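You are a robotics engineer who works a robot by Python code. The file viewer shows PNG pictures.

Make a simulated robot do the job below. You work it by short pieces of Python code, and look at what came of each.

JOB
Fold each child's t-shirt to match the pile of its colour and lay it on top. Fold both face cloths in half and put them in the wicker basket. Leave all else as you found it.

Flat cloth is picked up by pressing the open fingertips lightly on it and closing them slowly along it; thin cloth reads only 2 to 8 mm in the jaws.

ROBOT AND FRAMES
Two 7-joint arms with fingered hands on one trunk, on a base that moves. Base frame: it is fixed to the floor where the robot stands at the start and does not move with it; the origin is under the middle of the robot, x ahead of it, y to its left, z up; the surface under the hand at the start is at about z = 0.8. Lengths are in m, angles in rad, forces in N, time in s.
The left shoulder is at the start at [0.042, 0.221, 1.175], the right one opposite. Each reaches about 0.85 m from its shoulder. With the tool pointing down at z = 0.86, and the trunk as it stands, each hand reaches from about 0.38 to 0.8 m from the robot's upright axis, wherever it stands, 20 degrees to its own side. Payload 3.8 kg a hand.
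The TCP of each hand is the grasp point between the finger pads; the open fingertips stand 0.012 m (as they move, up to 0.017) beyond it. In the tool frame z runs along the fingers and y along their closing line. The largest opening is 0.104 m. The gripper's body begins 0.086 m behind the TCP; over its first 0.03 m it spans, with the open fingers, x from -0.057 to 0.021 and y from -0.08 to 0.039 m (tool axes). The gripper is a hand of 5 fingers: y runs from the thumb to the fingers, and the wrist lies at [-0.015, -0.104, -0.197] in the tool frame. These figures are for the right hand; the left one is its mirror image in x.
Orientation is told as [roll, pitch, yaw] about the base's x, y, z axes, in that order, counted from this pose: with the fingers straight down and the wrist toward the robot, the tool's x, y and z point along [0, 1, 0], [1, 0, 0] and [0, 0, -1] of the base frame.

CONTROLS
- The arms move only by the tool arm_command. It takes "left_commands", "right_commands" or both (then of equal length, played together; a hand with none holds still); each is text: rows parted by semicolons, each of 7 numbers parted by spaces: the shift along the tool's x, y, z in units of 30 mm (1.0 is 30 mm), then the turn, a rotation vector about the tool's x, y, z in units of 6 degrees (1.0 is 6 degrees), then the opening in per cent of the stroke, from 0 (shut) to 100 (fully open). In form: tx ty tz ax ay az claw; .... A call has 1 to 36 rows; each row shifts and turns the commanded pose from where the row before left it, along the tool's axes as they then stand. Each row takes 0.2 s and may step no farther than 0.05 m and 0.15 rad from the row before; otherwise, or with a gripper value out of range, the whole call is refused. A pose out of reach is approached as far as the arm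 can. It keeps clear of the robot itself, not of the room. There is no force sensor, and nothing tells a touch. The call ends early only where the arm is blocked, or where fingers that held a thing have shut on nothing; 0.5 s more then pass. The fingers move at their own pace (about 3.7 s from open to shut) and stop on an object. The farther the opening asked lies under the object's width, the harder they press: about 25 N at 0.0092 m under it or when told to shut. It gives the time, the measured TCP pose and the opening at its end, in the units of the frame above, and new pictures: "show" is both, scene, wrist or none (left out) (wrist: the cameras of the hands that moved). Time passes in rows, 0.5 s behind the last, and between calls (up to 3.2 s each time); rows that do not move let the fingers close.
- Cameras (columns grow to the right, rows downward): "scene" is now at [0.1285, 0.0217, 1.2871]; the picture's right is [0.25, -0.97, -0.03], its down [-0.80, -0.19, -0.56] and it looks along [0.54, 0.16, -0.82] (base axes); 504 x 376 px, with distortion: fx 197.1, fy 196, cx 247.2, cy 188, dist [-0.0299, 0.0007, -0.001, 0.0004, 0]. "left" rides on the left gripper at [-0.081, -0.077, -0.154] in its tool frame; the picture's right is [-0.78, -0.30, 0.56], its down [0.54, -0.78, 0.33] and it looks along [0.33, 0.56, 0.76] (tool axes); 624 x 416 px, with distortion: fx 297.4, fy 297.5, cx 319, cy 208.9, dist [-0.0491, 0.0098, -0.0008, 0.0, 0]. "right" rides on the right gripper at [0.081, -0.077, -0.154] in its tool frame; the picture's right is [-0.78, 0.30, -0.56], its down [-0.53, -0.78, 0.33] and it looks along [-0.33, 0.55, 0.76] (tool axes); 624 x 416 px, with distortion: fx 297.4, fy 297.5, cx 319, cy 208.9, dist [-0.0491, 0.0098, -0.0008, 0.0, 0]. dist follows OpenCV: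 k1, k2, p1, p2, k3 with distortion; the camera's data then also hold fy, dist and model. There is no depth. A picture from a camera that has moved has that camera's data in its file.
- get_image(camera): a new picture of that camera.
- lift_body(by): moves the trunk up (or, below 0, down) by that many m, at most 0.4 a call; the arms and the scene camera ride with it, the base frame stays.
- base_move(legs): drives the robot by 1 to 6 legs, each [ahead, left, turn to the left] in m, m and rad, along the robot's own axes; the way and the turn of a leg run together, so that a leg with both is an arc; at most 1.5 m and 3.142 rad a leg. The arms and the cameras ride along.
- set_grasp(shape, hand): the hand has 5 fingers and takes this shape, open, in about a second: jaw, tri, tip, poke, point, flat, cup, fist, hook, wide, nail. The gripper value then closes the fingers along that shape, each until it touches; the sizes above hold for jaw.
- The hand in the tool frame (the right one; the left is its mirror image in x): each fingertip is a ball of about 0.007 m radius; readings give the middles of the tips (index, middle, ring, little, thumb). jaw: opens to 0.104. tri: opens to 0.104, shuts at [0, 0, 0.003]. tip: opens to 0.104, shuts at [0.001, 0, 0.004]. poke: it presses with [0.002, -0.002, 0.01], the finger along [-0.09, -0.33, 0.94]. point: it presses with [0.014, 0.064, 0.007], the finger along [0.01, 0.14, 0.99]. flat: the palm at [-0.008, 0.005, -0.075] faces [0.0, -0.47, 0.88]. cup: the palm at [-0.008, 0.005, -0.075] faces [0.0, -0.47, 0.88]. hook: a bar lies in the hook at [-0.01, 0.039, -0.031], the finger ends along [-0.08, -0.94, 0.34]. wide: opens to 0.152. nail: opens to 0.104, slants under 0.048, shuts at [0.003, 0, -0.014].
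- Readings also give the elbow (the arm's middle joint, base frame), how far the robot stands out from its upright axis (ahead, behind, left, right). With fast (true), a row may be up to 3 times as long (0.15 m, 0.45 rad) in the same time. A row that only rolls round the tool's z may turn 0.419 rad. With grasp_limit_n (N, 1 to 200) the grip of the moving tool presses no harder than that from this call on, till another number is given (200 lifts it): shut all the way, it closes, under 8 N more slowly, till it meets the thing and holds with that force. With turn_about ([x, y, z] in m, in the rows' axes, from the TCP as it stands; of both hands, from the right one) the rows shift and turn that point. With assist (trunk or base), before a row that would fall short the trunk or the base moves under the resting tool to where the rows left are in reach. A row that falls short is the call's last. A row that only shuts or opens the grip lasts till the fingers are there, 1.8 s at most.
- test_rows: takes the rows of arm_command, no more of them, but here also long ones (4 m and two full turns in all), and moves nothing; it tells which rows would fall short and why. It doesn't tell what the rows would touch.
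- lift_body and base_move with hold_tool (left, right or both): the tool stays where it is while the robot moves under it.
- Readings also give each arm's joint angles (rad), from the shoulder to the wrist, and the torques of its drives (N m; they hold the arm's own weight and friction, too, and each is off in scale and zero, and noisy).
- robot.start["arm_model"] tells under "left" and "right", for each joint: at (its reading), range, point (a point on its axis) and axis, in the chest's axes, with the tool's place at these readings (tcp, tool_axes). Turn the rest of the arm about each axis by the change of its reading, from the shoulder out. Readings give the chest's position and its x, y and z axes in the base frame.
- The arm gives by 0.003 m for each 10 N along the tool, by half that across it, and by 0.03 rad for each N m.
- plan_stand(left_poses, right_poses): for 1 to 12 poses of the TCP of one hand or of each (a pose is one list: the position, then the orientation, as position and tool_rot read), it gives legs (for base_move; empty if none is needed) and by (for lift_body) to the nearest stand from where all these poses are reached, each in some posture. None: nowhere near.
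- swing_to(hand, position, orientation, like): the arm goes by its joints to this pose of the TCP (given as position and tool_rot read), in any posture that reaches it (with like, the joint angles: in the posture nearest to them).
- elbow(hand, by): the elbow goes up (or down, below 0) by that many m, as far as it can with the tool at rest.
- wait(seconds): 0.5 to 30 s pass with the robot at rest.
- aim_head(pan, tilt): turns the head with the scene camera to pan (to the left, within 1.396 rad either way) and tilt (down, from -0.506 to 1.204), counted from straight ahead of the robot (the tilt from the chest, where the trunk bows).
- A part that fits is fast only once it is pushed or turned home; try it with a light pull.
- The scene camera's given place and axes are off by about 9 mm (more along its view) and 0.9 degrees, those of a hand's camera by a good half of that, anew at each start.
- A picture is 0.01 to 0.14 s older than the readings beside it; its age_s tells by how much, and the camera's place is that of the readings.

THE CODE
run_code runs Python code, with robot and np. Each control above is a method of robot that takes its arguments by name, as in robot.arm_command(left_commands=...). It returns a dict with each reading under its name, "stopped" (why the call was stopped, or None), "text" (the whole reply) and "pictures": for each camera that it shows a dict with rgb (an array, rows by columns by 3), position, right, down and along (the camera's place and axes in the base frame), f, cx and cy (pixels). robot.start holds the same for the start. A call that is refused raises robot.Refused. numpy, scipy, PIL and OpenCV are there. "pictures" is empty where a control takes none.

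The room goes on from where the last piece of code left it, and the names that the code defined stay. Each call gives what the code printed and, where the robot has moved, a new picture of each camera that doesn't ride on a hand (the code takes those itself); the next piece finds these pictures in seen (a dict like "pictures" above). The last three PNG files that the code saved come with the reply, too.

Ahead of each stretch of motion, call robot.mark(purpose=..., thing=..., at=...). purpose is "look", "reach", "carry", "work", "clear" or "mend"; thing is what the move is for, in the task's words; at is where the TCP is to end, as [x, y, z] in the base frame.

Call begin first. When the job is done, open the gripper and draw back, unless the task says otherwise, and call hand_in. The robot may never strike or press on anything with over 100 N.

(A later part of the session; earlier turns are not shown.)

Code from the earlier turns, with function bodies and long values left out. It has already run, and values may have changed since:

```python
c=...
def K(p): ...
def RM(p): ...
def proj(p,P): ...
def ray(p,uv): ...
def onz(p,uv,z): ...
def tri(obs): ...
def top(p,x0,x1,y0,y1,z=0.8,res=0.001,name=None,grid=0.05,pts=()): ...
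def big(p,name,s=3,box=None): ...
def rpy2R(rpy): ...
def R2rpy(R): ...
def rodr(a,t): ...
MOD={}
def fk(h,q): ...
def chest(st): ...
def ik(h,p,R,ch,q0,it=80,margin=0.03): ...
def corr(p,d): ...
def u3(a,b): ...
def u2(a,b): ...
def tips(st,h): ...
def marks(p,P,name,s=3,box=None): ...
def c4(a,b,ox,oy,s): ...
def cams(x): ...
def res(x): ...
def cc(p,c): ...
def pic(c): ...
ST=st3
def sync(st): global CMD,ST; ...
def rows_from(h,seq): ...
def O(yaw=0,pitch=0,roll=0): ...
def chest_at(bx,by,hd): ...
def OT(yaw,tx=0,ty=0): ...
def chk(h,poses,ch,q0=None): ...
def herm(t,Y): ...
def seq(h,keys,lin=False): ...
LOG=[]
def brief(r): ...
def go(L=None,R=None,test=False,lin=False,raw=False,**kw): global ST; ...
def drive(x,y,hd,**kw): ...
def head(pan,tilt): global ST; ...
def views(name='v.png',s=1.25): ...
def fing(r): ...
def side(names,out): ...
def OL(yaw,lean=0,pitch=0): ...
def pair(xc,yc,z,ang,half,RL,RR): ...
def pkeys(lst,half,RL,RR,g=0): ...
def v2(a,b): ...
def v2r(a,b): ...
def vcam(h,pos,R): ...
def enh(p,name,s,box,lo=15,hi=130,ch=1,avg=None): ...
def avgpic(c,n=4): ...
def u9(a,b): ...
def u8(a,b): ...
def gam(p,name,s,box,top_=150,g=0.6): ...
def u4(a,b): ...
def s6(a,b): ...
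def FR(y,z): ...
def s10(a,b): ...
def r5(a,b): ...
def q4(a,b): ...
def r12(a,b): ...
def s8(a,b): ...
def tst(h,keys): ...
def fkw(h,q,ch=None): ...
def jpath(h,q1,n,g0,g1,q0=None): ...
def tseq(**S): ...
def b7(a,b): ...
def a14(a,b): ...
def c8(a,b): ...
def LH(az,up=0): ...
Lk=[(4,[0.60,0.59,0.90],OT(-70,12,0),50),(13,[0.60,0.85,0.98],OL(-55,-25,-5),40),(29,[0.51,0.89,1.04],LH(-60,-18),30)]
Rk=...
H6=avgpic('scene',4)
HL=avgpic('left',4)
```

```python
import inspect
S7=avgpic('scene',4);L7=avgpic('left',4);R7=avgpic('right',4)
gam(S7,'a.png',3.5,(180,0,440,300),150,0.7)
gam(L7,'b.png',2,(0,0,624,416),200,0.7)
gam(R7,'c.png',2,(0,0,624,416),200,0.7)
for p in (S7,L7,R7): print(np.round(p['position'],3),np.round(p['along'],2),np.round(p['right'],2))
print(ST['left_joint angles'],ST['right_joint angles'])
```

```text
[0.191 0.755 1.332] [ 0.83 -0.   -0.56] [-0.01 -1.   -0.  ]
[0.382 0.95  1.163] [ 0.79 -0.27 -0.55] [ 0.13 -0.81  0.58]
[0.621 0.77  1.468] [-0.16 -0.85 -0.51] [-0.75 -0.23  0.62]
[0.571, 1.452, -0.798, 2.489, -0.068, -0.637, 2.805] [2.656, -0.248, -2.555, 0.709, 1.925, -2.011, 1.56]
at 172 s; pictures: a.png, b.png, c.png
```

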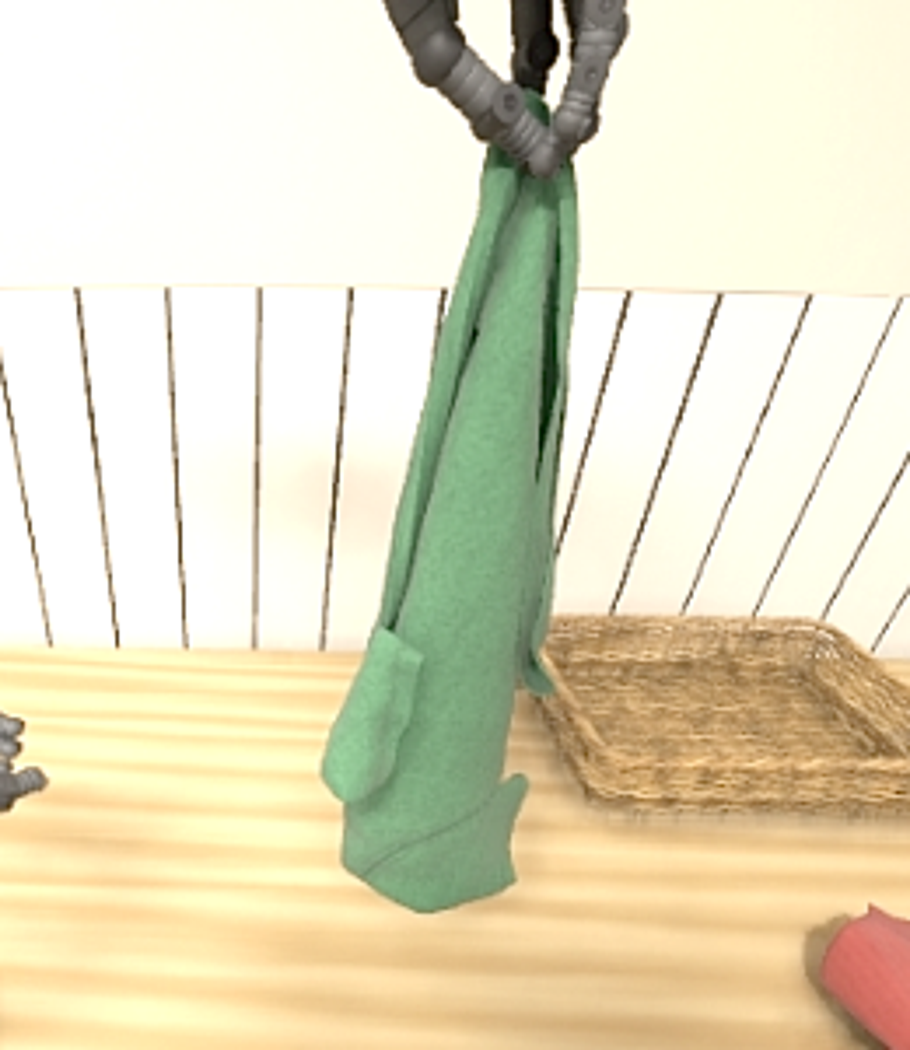

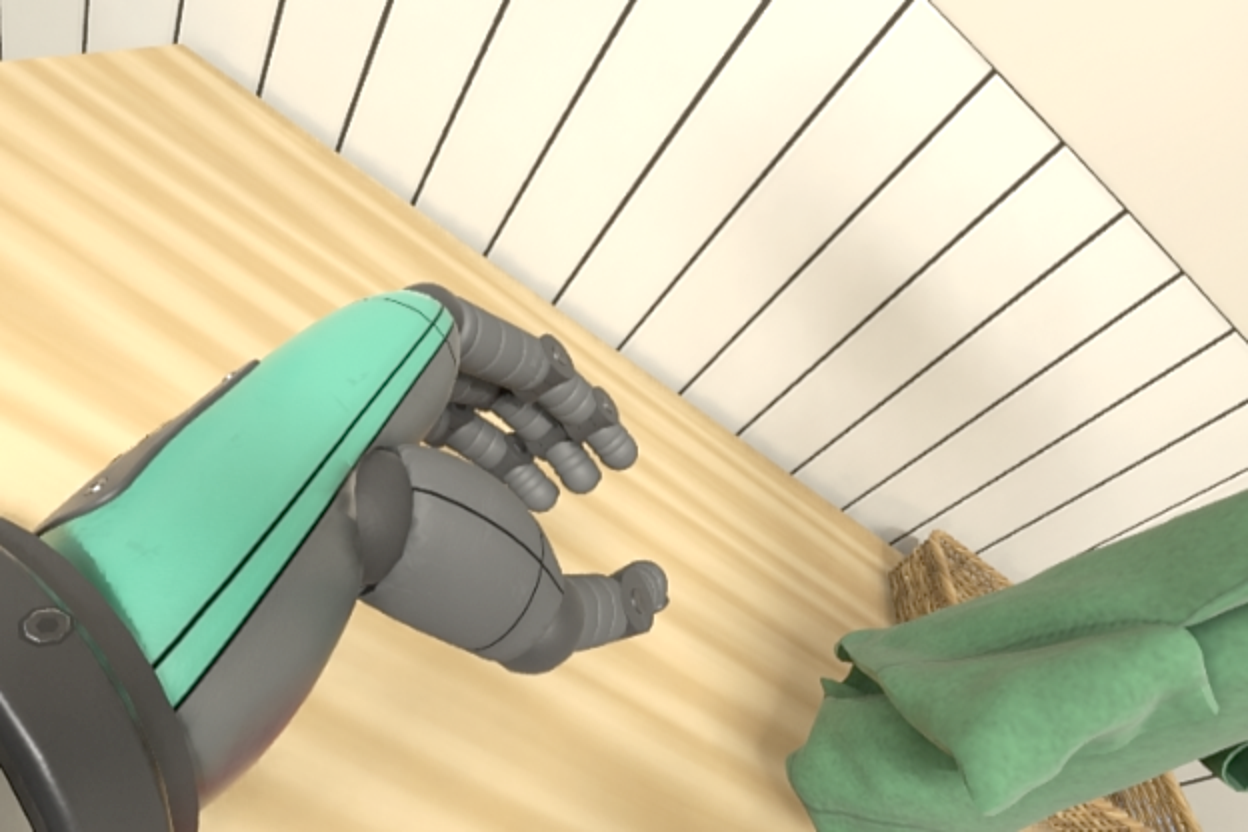

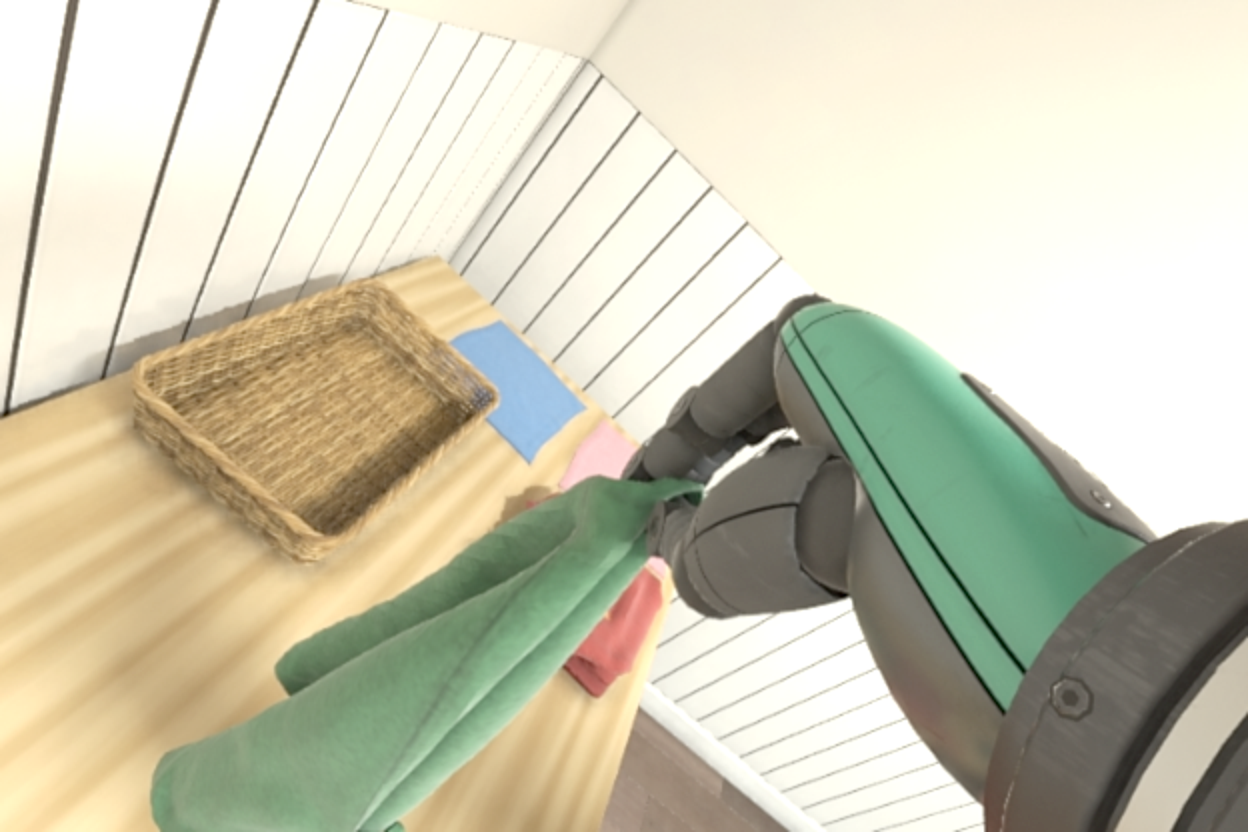

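```python
print(tri([(S7,(334.5,196.5)),(L7,(613,388))]))
print('sleeve tip',tri([(S7,(180+420/3.5,655/3.5)),(L7,(1215/2,710/2))]))
print('sleeve low',tri([(S7,(180+345/3.5,800/3.5)),(L7,(985/2,812/2))]))
gam(S7,'a.png',10,(305,150,365,230),120,0.7)
gam(L7,'b.png',8,(540,320,624,416),120,0.7)
side(['a.png','b.png'],'c.png')
print(ST['right_position'],tips(ST,'right'))
```

```text
(array([0.527 , 0.5648, 1.0757]), [0.9175176142884858, 2.1029628596056833])
sleeve tip (array([0.5201, 0.6454, 1.1041]), [1.6389455283400851, 4.249549214029702])
sleeve low (array([0.4896, 0.6864, 1.0187]), [0.7429747726403048, 1.977419721899591])
[0.5714, 0.6261, 1.3512] [[0.5749 0.6254 1.3511]
 [0.5636 0.6085 1.3494]
 [0.5464 0.6186 1.3514]
 [0.5302 0.6176 1.3635]
 [0.5631 0.6194 1.3575]]
at 172 s; pictures: a.png, b.png, c.png
```

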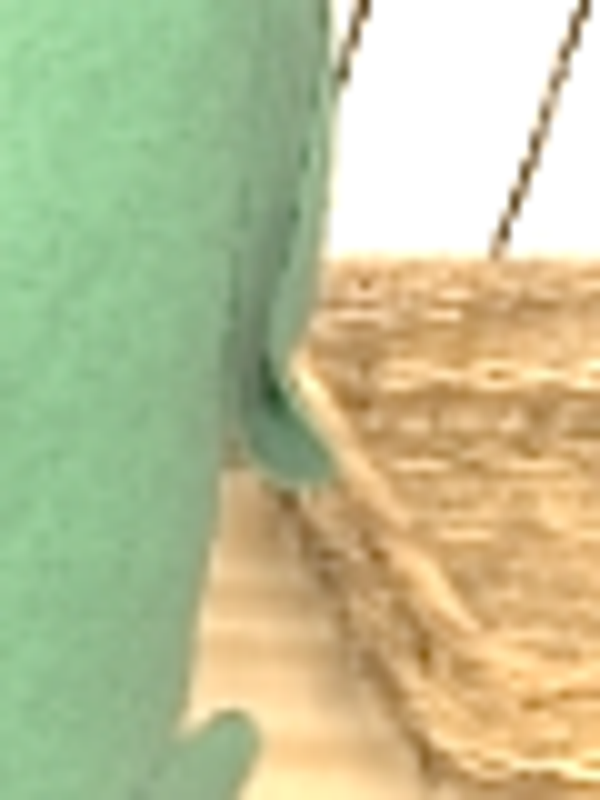

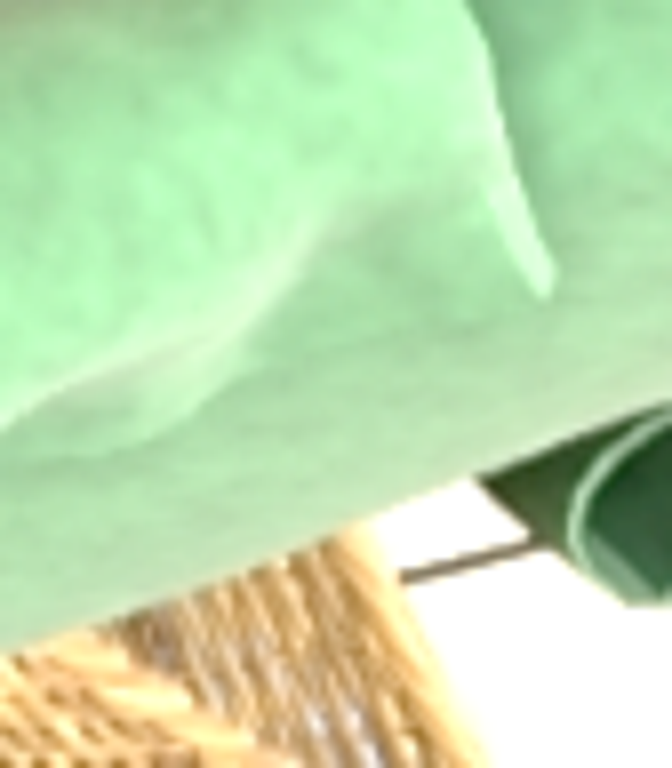

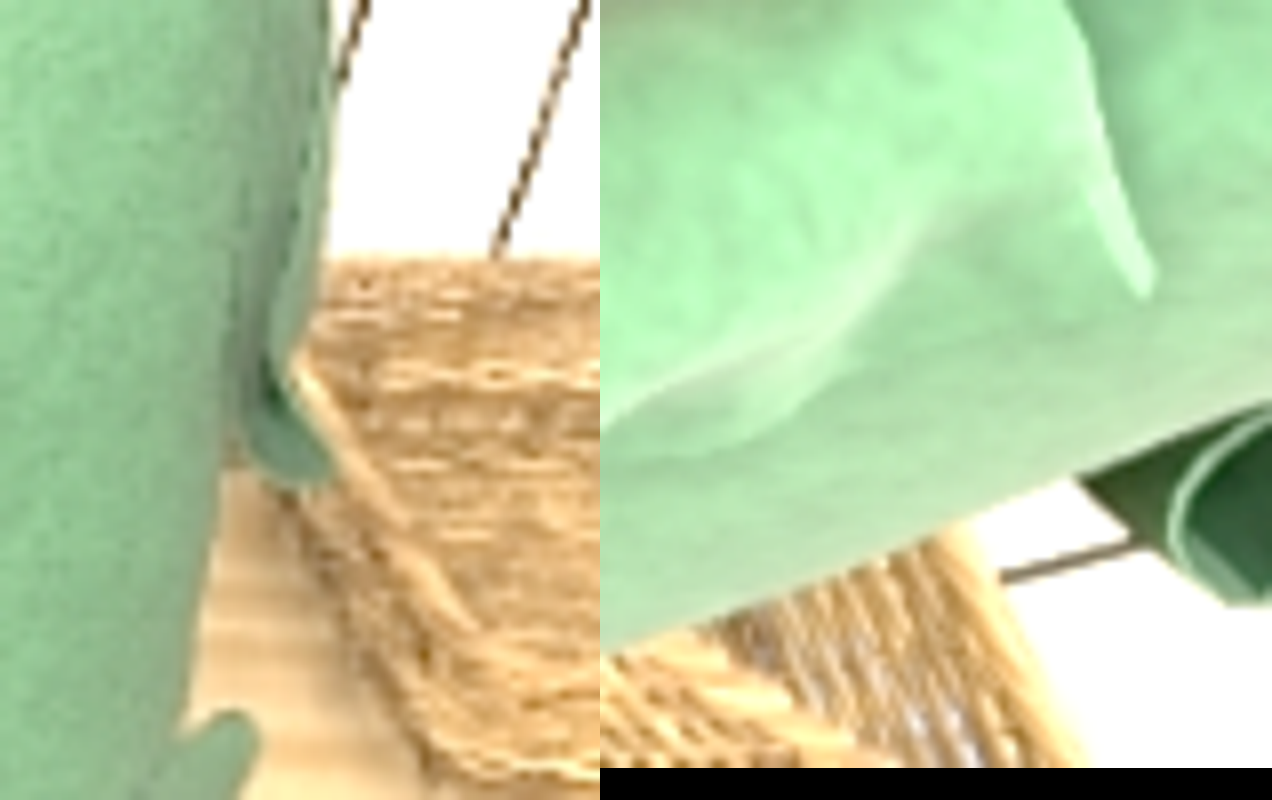

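```python
for r in LOG[-14:]:
    print(r['time'],np.round(r['robot x, y, heading'],2),'L',np.round(r['left_position'],3),np.round(np.degrees(r['left_tool_rot'])),r['left_finger_gap'],'R',np.round(r['right_position'],3),np.round(np.degrees(r['right_tool_rot'])),r['right_finger_gap'])
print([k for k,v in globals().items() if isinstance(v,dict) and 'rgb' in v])
gam(S7,'a.png',8,(290,5,370,135),150,0.8)
gam(R7,'b.png',4,(180,190,400,416),170,0.8)
side(['a.png','b.png'],'c.png')
print(MOD['left']['rng'],MOD['right']['rng'])
```

```text
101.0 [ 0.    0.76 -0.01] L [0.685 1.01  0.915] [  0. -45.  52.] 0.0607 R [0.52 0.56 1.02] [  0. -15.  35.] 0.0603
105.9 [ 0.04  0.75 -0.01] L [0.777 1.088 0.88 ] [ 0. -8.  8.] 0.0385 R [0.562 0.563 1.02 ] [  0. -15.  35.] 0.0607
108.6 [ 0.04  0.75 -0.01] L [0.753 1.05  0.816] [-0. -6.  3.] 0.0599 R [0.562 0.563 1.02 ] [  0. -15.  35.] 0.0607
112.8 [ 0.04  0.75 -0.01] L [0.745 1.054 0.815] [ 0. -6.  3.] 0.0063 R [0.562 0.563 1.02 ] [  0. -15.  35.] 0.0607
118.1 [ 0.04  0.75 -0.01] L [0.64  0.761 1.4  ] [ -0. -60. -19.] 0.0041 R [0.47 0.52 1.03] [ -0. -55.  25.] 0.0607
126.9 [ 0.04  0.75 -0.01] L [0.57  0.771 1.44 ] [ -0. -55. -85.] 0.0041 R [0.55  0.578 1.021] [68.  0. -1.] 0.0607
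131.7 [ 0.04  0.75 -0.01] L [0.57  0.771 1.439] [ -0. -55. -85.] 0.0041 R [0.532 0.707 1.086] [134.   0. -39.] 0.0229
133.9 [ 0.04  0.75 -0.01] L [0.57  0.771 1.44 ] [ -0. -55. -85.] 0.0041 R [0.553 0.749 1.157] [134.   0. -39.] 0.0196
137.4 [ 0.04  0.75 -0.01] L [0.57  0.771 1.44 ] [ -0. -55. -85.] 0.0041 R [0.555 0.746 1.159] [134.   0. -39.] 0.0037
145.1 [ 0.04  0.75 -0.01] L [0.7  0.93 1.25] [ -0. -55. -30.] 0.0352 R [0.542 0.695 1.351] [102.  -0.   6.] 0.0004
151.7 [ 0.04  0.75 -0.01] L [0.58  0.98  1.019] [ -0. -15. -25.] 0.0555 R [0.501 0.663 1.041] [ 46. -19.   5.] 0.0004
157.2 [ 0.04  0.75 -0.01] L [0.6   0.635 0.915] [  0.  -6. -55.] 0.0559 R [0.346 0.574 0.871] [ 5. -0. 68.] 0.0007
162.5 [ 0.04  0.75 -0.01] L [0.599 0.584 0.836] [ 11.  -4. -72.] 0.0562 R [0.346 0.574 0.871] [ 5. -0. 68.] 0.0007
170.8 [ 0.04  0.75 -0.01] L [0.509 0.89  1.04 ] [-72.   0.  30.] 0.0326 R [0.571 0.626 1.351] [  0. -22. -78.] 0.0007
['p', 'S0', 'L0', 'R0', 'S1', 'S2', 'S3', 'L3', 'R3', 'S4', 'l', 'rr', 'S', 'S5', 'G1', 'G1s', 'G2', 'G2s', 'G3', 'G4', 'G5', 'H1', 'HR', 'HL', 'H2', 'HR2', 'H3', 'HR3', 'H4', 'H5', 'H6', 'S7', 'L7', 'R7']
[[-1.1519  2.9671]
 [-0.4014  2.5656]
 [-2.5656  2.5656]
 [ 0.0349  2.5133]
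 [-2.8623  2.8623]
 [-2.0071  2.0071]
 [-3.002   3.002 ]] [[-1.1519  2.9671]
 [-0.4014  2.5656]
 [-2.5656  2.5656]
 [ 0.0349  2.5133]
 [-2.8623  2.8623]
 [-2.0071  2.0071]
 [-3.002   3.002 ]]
at 172 s; pictures: a.png, b.png, c.png
```

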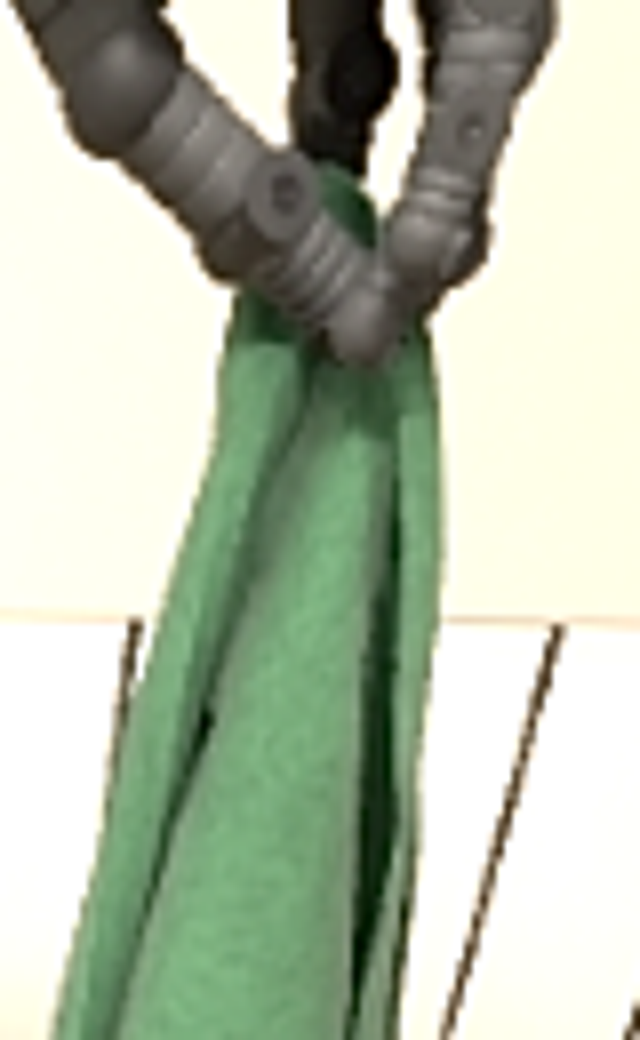

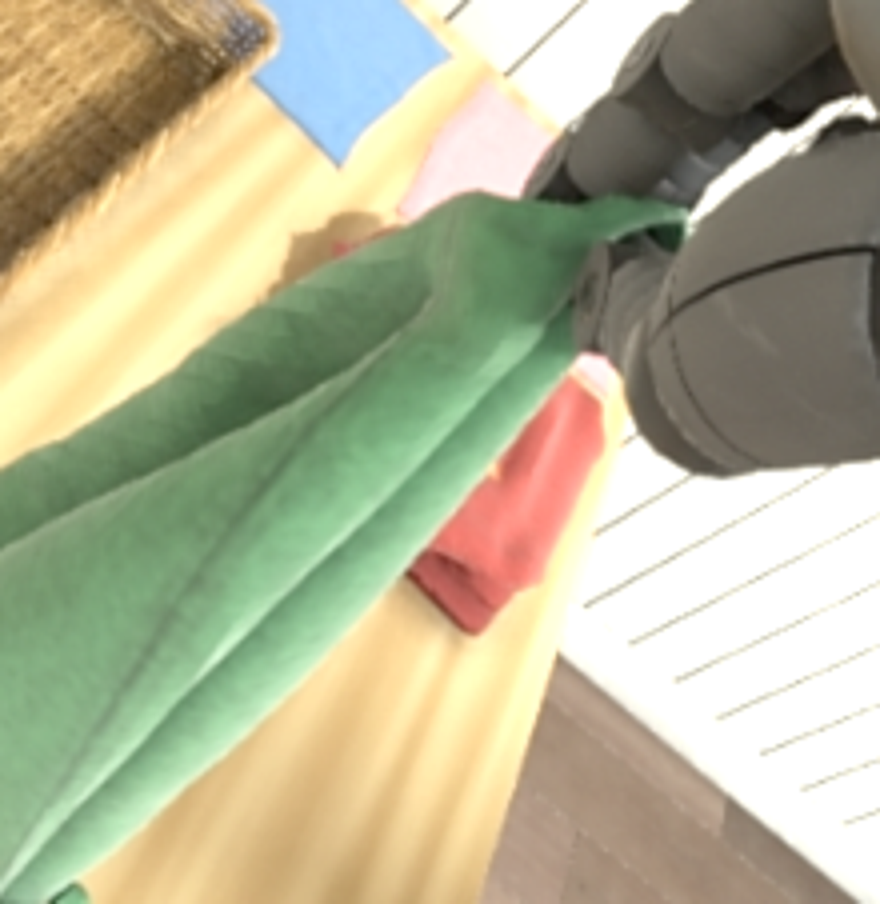

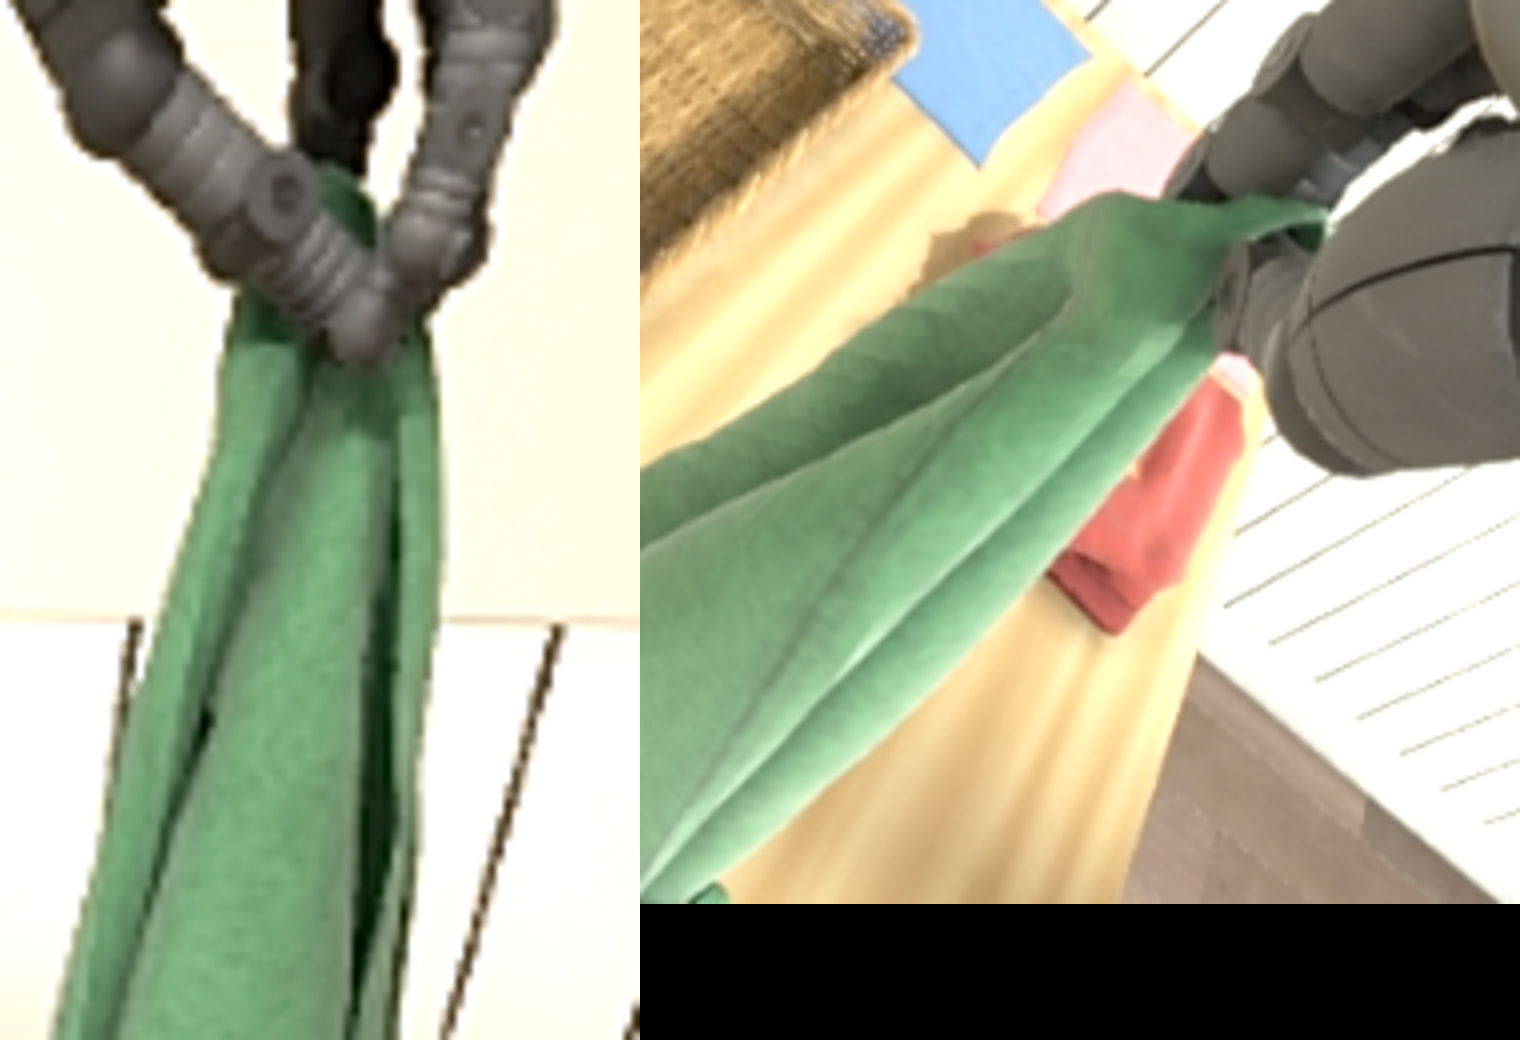

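```python
def LR(az,up=0):
    "left hand rolled over (thumb on its left), fingers along azimuth az"
    a=np.radians(az);u=np.radians(up);return FR([np.sin(a),-np.cos(a),0],[np.cos(a)*np.cos(u),np.sin(a)*np.cos(u),np.sin(u)])
ch=chest(ST);q0=np.array(ST['left_joint angles'])
tg=np.array([0.545,0.572,1.09])
for az,up in ((20,0),(15,-15),(10,0),(20,-20)):
    R=LR(az,up)
    for nm,p in (('pre',tg-0.07*R[:,2]),('tg',tg)):
        for qs in (q0,np.r_[q0[:6],0],[0.9,0.3,-1.2,1.7,0,-0.6,0],[0.9,0.3,-1.2,1.7,-1.5,-0.6,1.5]):
            q,e,P=ik('left',p,R,ch,qs,it=200)
            print(az,up,nm,np.round(q,2),round(e,4),'elbow',np.round(P[3],2),'wr',np.round(P[5],2))
print(ST['left_elbow'],ST['right_elbow'],ST['chest position'])
```

```text
20 0 pre [ 1.7  -0.22 -1.78  1.76  0.   -1.69  0.21] 0.0 elbow [0.36 0.88 1.17] wr [0.26 0.58 1.1 ]
20 0 pre [ 0.92 -0.22 -1.37  1.76 -0.68 -1.45 -0.43] 0.0001 elbow [0.29 0.88 0.99] wr [0.26 0.58 1.11]
20 0 pre [ 1.04 -0.2  -1.43  1.76 -0.59 -1.51 -0.35] 0.0 elbow [0.31 0.89 1.01] wr [0.26 0.58 1.11]
20 0 pre [ 1.11 -0.19 -1.46  1.76 -0.53 -1.55 -0.29] 0.0 elbow [0.32 0.89 1.02] wr [0.26 0.58 1.11]
20 0 tg [ 1.7  -0.09 -1.78  1.71 -0.02 -1.51  0.21] 0.0 elbow [0.37 0.92 1.17] wr [0.32 0.6  1.1 ]
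20 0 tg [ 0.98 -0.12 -1.27  1.72 -0.59 -1.31 -0.41] 0.0 elbow [0.31 0.91 1.  ] wr [0.32 0.6  1.11]
20 0 tg [ 1.1  -0.09 -1.36  1.72 -0.5  -1.37 -0.32] 0.0003 elbow [0.33 0.92 1.02] wr [0.32 0.6  1.11]
20 0 tg [ 1.2  -0.07 -1.43  1.71 -0.43 -1.41 -0.23] 0.0 elbow [0.34 0.93 1.04] wr [0.32 0.6  1.11]
15 -15 pre [ 1.76 -0.09 -1.62  1.87  0.27 -1.54  0.23] 0.0 elbow [0.37 0.92 1.2 ] wr [0.27 0.61 1.17]
15 -15 pre [ 1.06 -0.19 -1.25  1.87 -0.28 -1.54 -0.4 ] 0.0 elbow [0.32 0.89 1.02] wr [0.27 0.61 1.17]
15 -15 pre [ 1.18 -0.15 -1.31  1.87 -0.19 -1.57 -0.29] 0.0 elbow [0.33 0.9  1.04] wr [0.27 0.61 1.17]
15 -15 pre [ 1.35 -0.12 -1.39  1.87 -0.05 -1.59 -0.14] 0.0 elbow [0.35 0.91 1.09] wr [0.27 0.61 1.17]
15 -15 tg [ 1.73  0.01 -1.66  1.79  0.22 -1.36  0.21] 0.0 elbow [0.37 0.95 1.18] wr [0.34 0.62 1.16]
15 -15 tg [ 1.06 -0.09 -1.19  1.79 -0.22 -1.36 -0.41] 0.0 elbow [0.32 0.92 1.02] wr [0.34 0.62 1.16]
15 -15 tg [ 1.2  -0.04 -1.28  1.79 -0.13 -1.38 -0.27] 0.0001 elbow [0.34 0.94 1.05] wr [0.34 0.62 1.16]
15 -15 tg [ 1.4   0.   -1.42  1.79  0.   -1.39 -0.09] 0.0 elbow [0.36 0.95 1.1 ] wr [0.34 0.62 1.16]
10 0 pre [ 1.62 -0.04 -1.74  1.94 -0.13 -1.53  0.13] 0.0001 elbow [0.37 0.94 1.15] wr [0.26 0.63 1.1 ]
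10 0 pre [ 0.89 -0.06 -1.33  1.94 -0.57 -1.3  -0.49] 0.0 elbow [0.29 0.93 0.97] wr [0.26 0.63 1.11]
10 0 pre [ 1.03 -0.04 -1.41  1.94 -0.5  -1.36 -0.38] 0.0001 elbow [0.32 0.94 1.  ] wr [0.26 0.63 1.11]
10 0 pre [ 1.17 -0.02 -1.49  1.94 -0.42 -1.42 -0.26] 0.0 elbow [0.34 0.94 1.03] wr [0.26 0.63 1.11]
10 0 tg [ 1.65  0.05 -1.74  1.83 -0.12 -1.32  0.16] 0.0001 elbow [0.38 0.96 1.16] wr [0.33 0.64 1.1 ]
10 0 tg [ 0.95 -0.01 -1.24  1.83 -0.48 -1.13 -0.47] 0.0 elbow [0.31 0.95 0.99] wr [0.33 0.64 1.11]
10 0 tg [ 1.1   0.04 -1.34  1.83 -0.41 -1.19 -0.34] 0.0 elbow [0.33 0.96 1.02] wr [0.33 0.64 1.11]
10 0 tg [ 1.27  0.07 -1.47  1.83 -0.33 -1.25 -0.18] 0.0002 elbow [0.35 0.97 1.06] wr [0.33 0.64 1.11]
20 -20 pre [ 1.81 -0.15 -1.59  1.78  0.4  -1.58  0.28] 0.0 elbow [0.36 0.9  1.21] wr [0.28 0.59 1.2 ]
20 -20 pre [ 1.12 -0.27 -1.22  1.78 -0.22 -1.64 -0.34] 0.0003 elbow [0.32 0.87 1.04] wr [0.28 0.59 1.2 ]
20 -20 pre [ 1.22 -0.24 -1.27  1.78 -0.13 -1.65 -0.25] 0.0001 elbow [0.33 0.88 1.06] wr [0.28 0.59 1.2 ]
20 -20 pre [ 1.37 -0.2  -1.34  1.78  0.   -1.66 -0.11] 0.0002 elbow [0.35 0.89 1.09] wr [0.28 0.59 1.2 ]
20 -20 tg [ 1.75 -0.04 -1.63  1.72  0.33 -1.42  0.25] 0.0 elbow [0.37 0.94 1.19] wr [0.34 0.61 1.17]
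20 -20 tg [ 1.1  -0.15 -1.17  1.72 -0.19 -1.46 -0.35] 0.0 elbow [0.33 0.9  1.03] wr [0.34 0.61 1.17]
20 -20 tg [ 1.22 -0.11 -1.25  1.72 -0.09 -1.48 -0.23] 0.0 elbow [0.34 0.92 1.06] wr [0.34 0.61 1.17]
20 -20 tg [ 1.4  -0.06 -1.38  1.72  0.06 -1.48 -0.06] 0.0 elbow [0.36 0.93 1.1 ] wr [0.34 0.61 1.17]
[0.1271, 1.2639, 1.134] [0.2591, 0.6222, 1.3919] [0.0422, 0.7564, 1.1792]
at 172 s; pictures: none, as the robot has not moved
```

```python
RG=LR(17,-8)
pre=tg-0.065*RG[:,2]
q1,e,P=ik('left',pre,RG,ch,[1.2,-0.1,-1.4,1.8,-0.3,-1.5,-0.25],it=200)
pth=jpath('left',q1,27,30,52)
TP=np.array([[-0.006,0.04,0.003],[0.043,0.04,-0.019],[0,-0.04,0.002],[0,0.074,-0.06],[-0.081,-0.077,-0.154],[0.015,-0.104,-0.197]])
for p,R,g in pth[::2]:
    W=p+TP@R.T
    print(np.round(p,3),'z',np.round(R[:,2],2),'y',np.round(R[:,1],2),'maxx',W[:,0].max().round(3),'wrist',np.round(W[-1],2))
```

```text
[0.515 0.888 1.038] z [ 0.48 -0.81 -0.33] y [0.87 0.5  0.04] maxx 0.552 wrist [0.33 1.   1.08]
[0.526 0.881 1.032] z [ 0.5  -0.78 -0.38] y [0.86 0.48 0.14] maxx 0.562 wrist [0.34 0.99 1.08]
[0.539 0.869 1.024] z [ 0.52 -0.72 -0.46] y [0.85 0.45 0.26] maxx 0.575 wrist [0.35 0.97 1.07]
[0.552 0.852 1.015] z [ 0.54 -0.65 -0.54] y [0.84 0.38 0.38] maxx 0.587 wrist [0.36 0.95 1.07]
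[0.564 0.829 1.007] z [ 0.56 -0.55 -0.62] y [0.82 0.27 0.5 ] maxx 0.598 wrist [0.37 0.92 1.07]
[0.572 0.799 1.001] z [ 0.58 -0.43 -0.69] y [0.8  0.12 0.59] maxx 0.605 wrist [0.38 0.88 1.07]
[0.576 0.765 0.999] z [ 0.61 -0.29 -0.74] y [ 0.76 -0.07  0.65] maxx 0.606 wrist [0.38 0.84 1.07]
[0.574 0.728 1.002] z [ 0.65 -0.14 -0.75] y [ 0.7  -0.28  0.66] maxx 0.602 wrist [0.38 0.8  1.08]
[0.567 0.69  1.012] z [ 0.71  0.   -0.71] y [ 0.62 -0.49  0.62] maxx 0.593 wrist [0.37 0.75 1.09]
[0.555 0.654 1.027] z [ 0.77  0.12 -0.62] y [ 0.53 -0.67  0.52] maxx 0.576 wrist [0.35 0.71 1.1 ]
[0.538 0.622 1.046] z [ 0.84  0.21 -0.51] y [ 0.44 -0.81  0.39] maxx 0.556 wrist [0.33 0.67 1.12]
[0.519 0.593 1.065] z [ 0.89  0.26 -0.37] y [ 0.37 -0.9   0.25] maxx 0.535 wrist [0.31 0.64 1.13]
[0.5   0.57  1.084] z [ 0.93  0.29 -0.25] y [ 0.32 -0.94  0.11] maxx 0.515 wrist [0.29 0.61 1.14]
[0.483 0.553 1.099] z [ 0.95  0.29 -0.14] y [ 0.29 -0.96  0.  ] maxx 0.497 wrist [0.27 0.6  1.14]
at 172 s; pictures: none, as the robot has not moved
```

```python
K=[(8,[0.445,0.81,1.01],FR([0.95,0.1,0.2],[0.25,-0.55,-0.8]),32),
   (16,[0.40,0.67,1.015],FR([0.55,-0.8,0.2],[0.3,-0.05,-0.95]),38),
   (22,[0.425,0.565,1.055],FR([0.3,-0.95,0.05],[0.72,0.15,-0.68]),45),
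   (28,pre,RG,52)]
s=seq('left',K);q=q0.copy()
for i,(p,R,g) in enumerate(s):
    q,e,P=ik('left',p,R,ch,q)
    if i%2:
        W=p+TP@R.T;j=W[:,0].argmax()
        print(np.round(p,3),'far',np.round(W[j],3),'wrist',np.round(W[-1],2),'cam',np.round(W[-2],2),np.round(q,2),round(e,4))
go(K,test=True)
```

```text
[0.499 0.878 1.034] far [0.541 0.957 1.066] wrist [0.32 1.   1.1 ] cam [0.38 0.93 1.17] [ 0.68  1.43 -0.86  2.48  0.13 -0.64  2.48] 0.0068
[0.481 0.859 1.024] far [0.529 0.927 1.069] wrist [0.31 0.98 1.11] cam [0.36 0.9  1.17] [ 0.82  1.36 -0.97  2.48  0.3  -0.7   2.17] 0.0176
[0.461 0.835 1.014] far [0.514 0.891 1.07 ] wrist [0.3  0.95 1.12] cam [0.34 0.86 1.16] [ 0.98  1.25 -1.08  2.48  0.43 -0.85  1.92] 0.028
[0.445 0.81  1.01 ] far [0.502 0.851 1.074] wrist [0.3  0.92 1.14] cam [0.33 0.82 1.16] [ 1.11  1.09 -1.16  2.48  0.52 -1.07  1.74] 0.0319
[0.43 0.78 1.01] far [0.487 0.796 1.085] wrist [0.29 0.89 1.15] cam [0.3  0.79 1.15] [ 1.2   0.98 -1.21  2.48  0.56 -1.13  1.48] 0.0276
[0.416 0.745 1.011] far [0.467 0.734 1.091] wrist [0.29 0.86 1.16] cam [0.28 0.75 1.14] [ 1.27  0.83 -1.26  2.48  0.58 -1.23  1.25] 0.0167
[0.405 0.707 1.013] far [0.457 0.718 1.044] wrist [0.29 0.82 1.17] cam [0.26 0.72 1.13] [ 1.36  0.69 -1.33  2.47  0.61 -1.3   1.05] 0.0
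[0.4   0.67  1.015] far [0.45  0.664 1.051] wrist [0.3  0.77 1.18] cam [0.25 0.69 1.13] [ 1.47  0.51 -1.38  2.35  0.72 -1.33  0.82] 0.0
[0.404 0.629 1.023] far [0.447 0.614 1.065] wrist [0.28 0.72 1.19] cam [0.24 0.65 1.11] [ 1.57  0.3  -1.46  2.24  0.64 -1.42  0.76] 0.0
[0.413 0.588 1.039] far [0.448 0.565 1.085] wrist [0.27 0.67 1.19] cam [0.24 0.61 1.1 ] [ 1.66  0.11 -1.51  2.1   0.61 -1.45  0.65] 0.0
[0.425 0.565 1.055] far [0.45  0.534 1.102] wrist [0.26 0.64 1.19] cam [0.24 0.6  1.09] [ 1.75  0.01 -1.56  2.01  0.59 -1.45  0.52] 0.0
[0.444 0.559 1.071] far [0.46  0.525 1.12 ] wrist [0.26 0.62 1.18] cam [0.26 0.59 1.08] [ 1.82 -0.06 -1.63  1.95  0.5  -1.5   0.48] 0.0
[0.467 0.555 1.088] far [0.479 0.517 1.082] wrist [0.26 0.61 1.17] cam [0.28 0.58 1.06] [ 1.89 -0.11 -1.7   1.89  0.4  -1.53  0.44] 0.0
[0.483 0.553 1.099] far [0.497 0.516 1.093] wrist [0.27 0.6  1.14] cam [0.3  0.58 1.04] [ 1.94 -0.17 -1.8   1.83  0.3  -1.56  0.41] 0.0
left hand would fall short: row 3, 4, 5, 6, 7, 8 (row 3: joint 4 at its end (1 is at the shoulder); short by 0.011 m and 0.07 rad; another posture of the arm reaches the last pose; with assist the robot looks for a place from which the rows are in reach)
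left fingertips at the last pose, as now bent (base frame): [[0.493, 0.532, 1.093], [0.495, 0.532, 1.11], [0.493, 0.532, 1.126], [0.484, 0.526, 1.143], [0.479, 0.577, 1.099]]
at 172 s; pictures: scene
```

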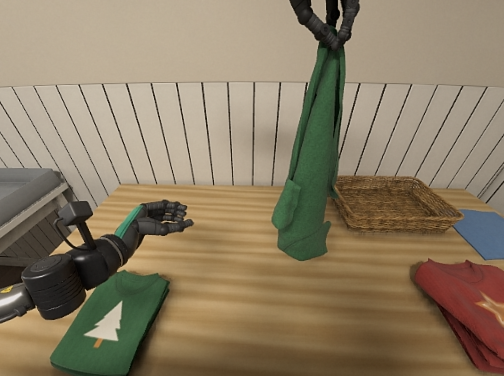

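```python
K=[(7,[0.485,0.80,1.0],FR([0.95,0.1,0.2],[0.25,-0.55,-0.8]),32),
   (15,[0.405,0.66,1.015],FR([0.55,-0.8,0.2],[0.3,-0.05,-0.95]),38),
   (21,[0.425,0.565,1.055],FR([0.3,-0.95,0.05],[0.72,0.15,-0.68]),45),
   (27,pre,RG,52)]
s=seq('left',K)
for i,(p,R,g) in enumerate(s[6:16]):
    W=p+TP@R.T;j=W[:,0].argmax();print(np.round(p,3),'far',np.round(W[j],3))
robot.mark(purpose='reach',thing="green child's t-shirt (free hem corner)",at=[float(v) for v in tg])
r=go(K)
if r:
    S8=avgpic('scene',3);L8=avgpic('left',3)
    gam(S8,'a.png',4,(240,100,420,280),150,0.7);gam(L8,'b.png',2,(0,0,624,416),200,0.7)
```

```text
[0.485 0.8   1.   ] far [0.542 0.841 1.064]
[0.478 0.784 1.   ] far [0.535 0.813 1.071]
[0.467 0.768 1.001] far [0.523 0.784 1.076]
[0.454 0.75  1.003] far [0.508 0.753 1.081]
[0.44  0.732 1.004] far [0.491 0.721 1.084]
[0.427 0.713 1.007] far [0.478 0.733 1.034]
[0.416 0.695 1.009] far [0.468 0.706 1.04 ]
[0.408 0.677 1.012] far [0.459 0.68  1.046]
[0.405 0.66  1.015] far [0.455 0.654 1.051]
[0.406 0.642 1.019] far [0.452 0.632 1.058]
t 177.8 stopped: None chest z 1.179
  left [0.4833 0.5519 1.0994] err mm [-0.1 -1.3  0.4] rot err [-0.001  0.004 -0.002] gap 0.0533 tipz [1.0856 1.1032 1.1204 1.0915] elbow [0.368, 0.9079, 1.176]
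  right [0.5717 0.6253 1.3514] err mm [ 1.7 -4.7  1.4] rot err [ 0.005  0.001 -0.009] gap 0.0007 tipz [1.3443 1.3426 1.3447 1.3508] elbow [0.2591, 0.6222, 1.3919]
at 178 s; pictures: scene, a.png, b.png
```

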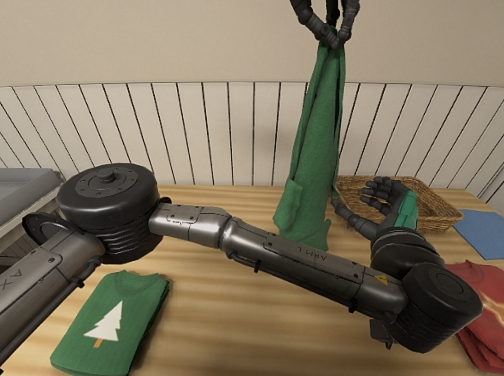

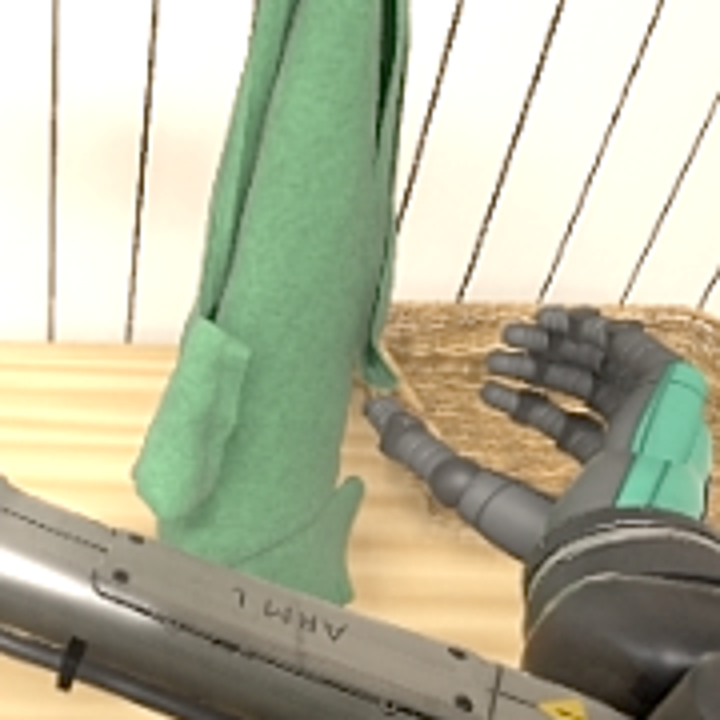

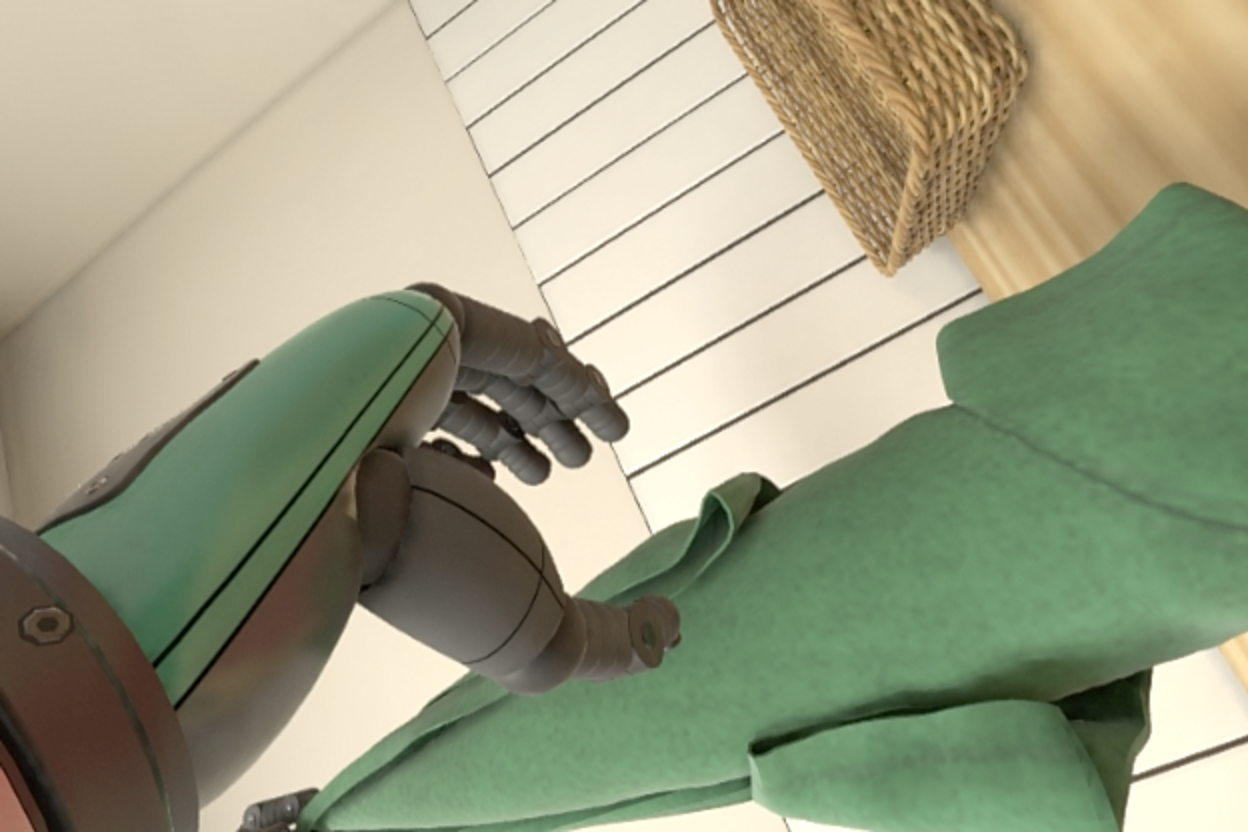

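```python
print(tri([(S8,(337.5,196.5)),(L8,(356,247))]))
print(tri([(S8,(337.5,196.5)),(L8,(356,247)),(L7,(618,395))]))
print(tri([(L8,(356,247)),(L7,(618,395))]))
gam(L8,'b.png',6,(270,190,430,350),140,0.7)
c=tri([(S8,(337.5,196.5)),(L8,(356,247))])[0]
print(np.round(L8['position'],3))
PP=[c+np.array([0.015,0,0.015]),c+np.array([0.015,0.01,0.015]),c+np.array([0.03,0,0.015])]
print(proj(L8,np.array(PP)))
T=tips(ST,'left');marks(L8,np.vstack([T,T+0.065*RG[:,2]]),'a.png',4,(250,170,450,350))
```

```text
Traceback (most recent call last):
  File "code77", line 1, in <module>
    print(tri([(S8,(337.5,196.5)),(L8,(356,247))]))
          ~~~^^^^^^^^^^^^^^^^^^^^^^^^^^^^^^^^^^^^^
  File "code2", line 25, in tri
    d=ray(p,uv)[0];M=np.eye(3)-np.outer(d,d);A+=M;b+=M@np.array(p['position'])
      ~~~^^^^^^
  File "code2", line 18, in ray
    n=cv2.undistortPointsIter(np.array(uv,float).reshape(-1,1,2),K(p),np.array(p['dist'],float),None,None,(3,50,1e-9)).reshape(-1,2)
                                                                 ~^^^
TypeError: 'list' object is not callable
at 178 s; pictures: none, as the robot has not moved
```

```python
def K(p): return np.array([[p['f'],0,p['cx']],[0,p.get('fy',p['f']),p['cy']],[0,0,1.]])
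print({k:v for k,v in S8.items() if k!='rgb'})
print('check',tri([(S7,(334.5,196.5)),(L7,(613,388))]))
print(tri([(S8,(337.5,196.5)),(L8,(356,247))]))
print(tri([(S8,(337.5,196.5)),(L8,(356,247)),(L7,(618,395))]))
print(tri([(L8,(356,247)),(L7,(618,395))]))
gam(L8,'b.png',6,(270,190,430,350),140,0.7)
T_=tips(ST,'left');marks(L8,np.vstack([T_,T_+0.065*RG[:,2]]),'a.png',4,(250,170,450,350))
```

```text
{'position': array([0.1913, 0.7549, 1.332 ]), 'right': array([-0.0079, -1.    , -0.0039]), 'down': array([-0.5648,  0.0077, -0.8252]), 'along': array([ 0.8252, -0.0043, -0.5648]), 'f': 197.1, 'cx': 247.2, 'cy': 188.0, 'fy': 196.0, 'dist': array([-0.0299,  0.0007, -0.001 ,  0.0004,  0.    ]), 'model': 'radial', 'age_s': 0.027}
check (array([0.527 , 0.5648, 1.0757]), [0.9175176142884858, 2.1029628596056833])
(array([0.5291, 0.5546, 1.0774]), [1.6580030015482703, 4.477485943436335])
(array([0.5249, 0.5554, 1.076 ]), [2.230676791500802, 5.332834176669757, 4.215907774293314])
(array([0.5227, 0.5533, 1.075 ]), [3.9437586292712425, 3.9905011797920147])
at 178 s; pictures: b.png, a.png
```

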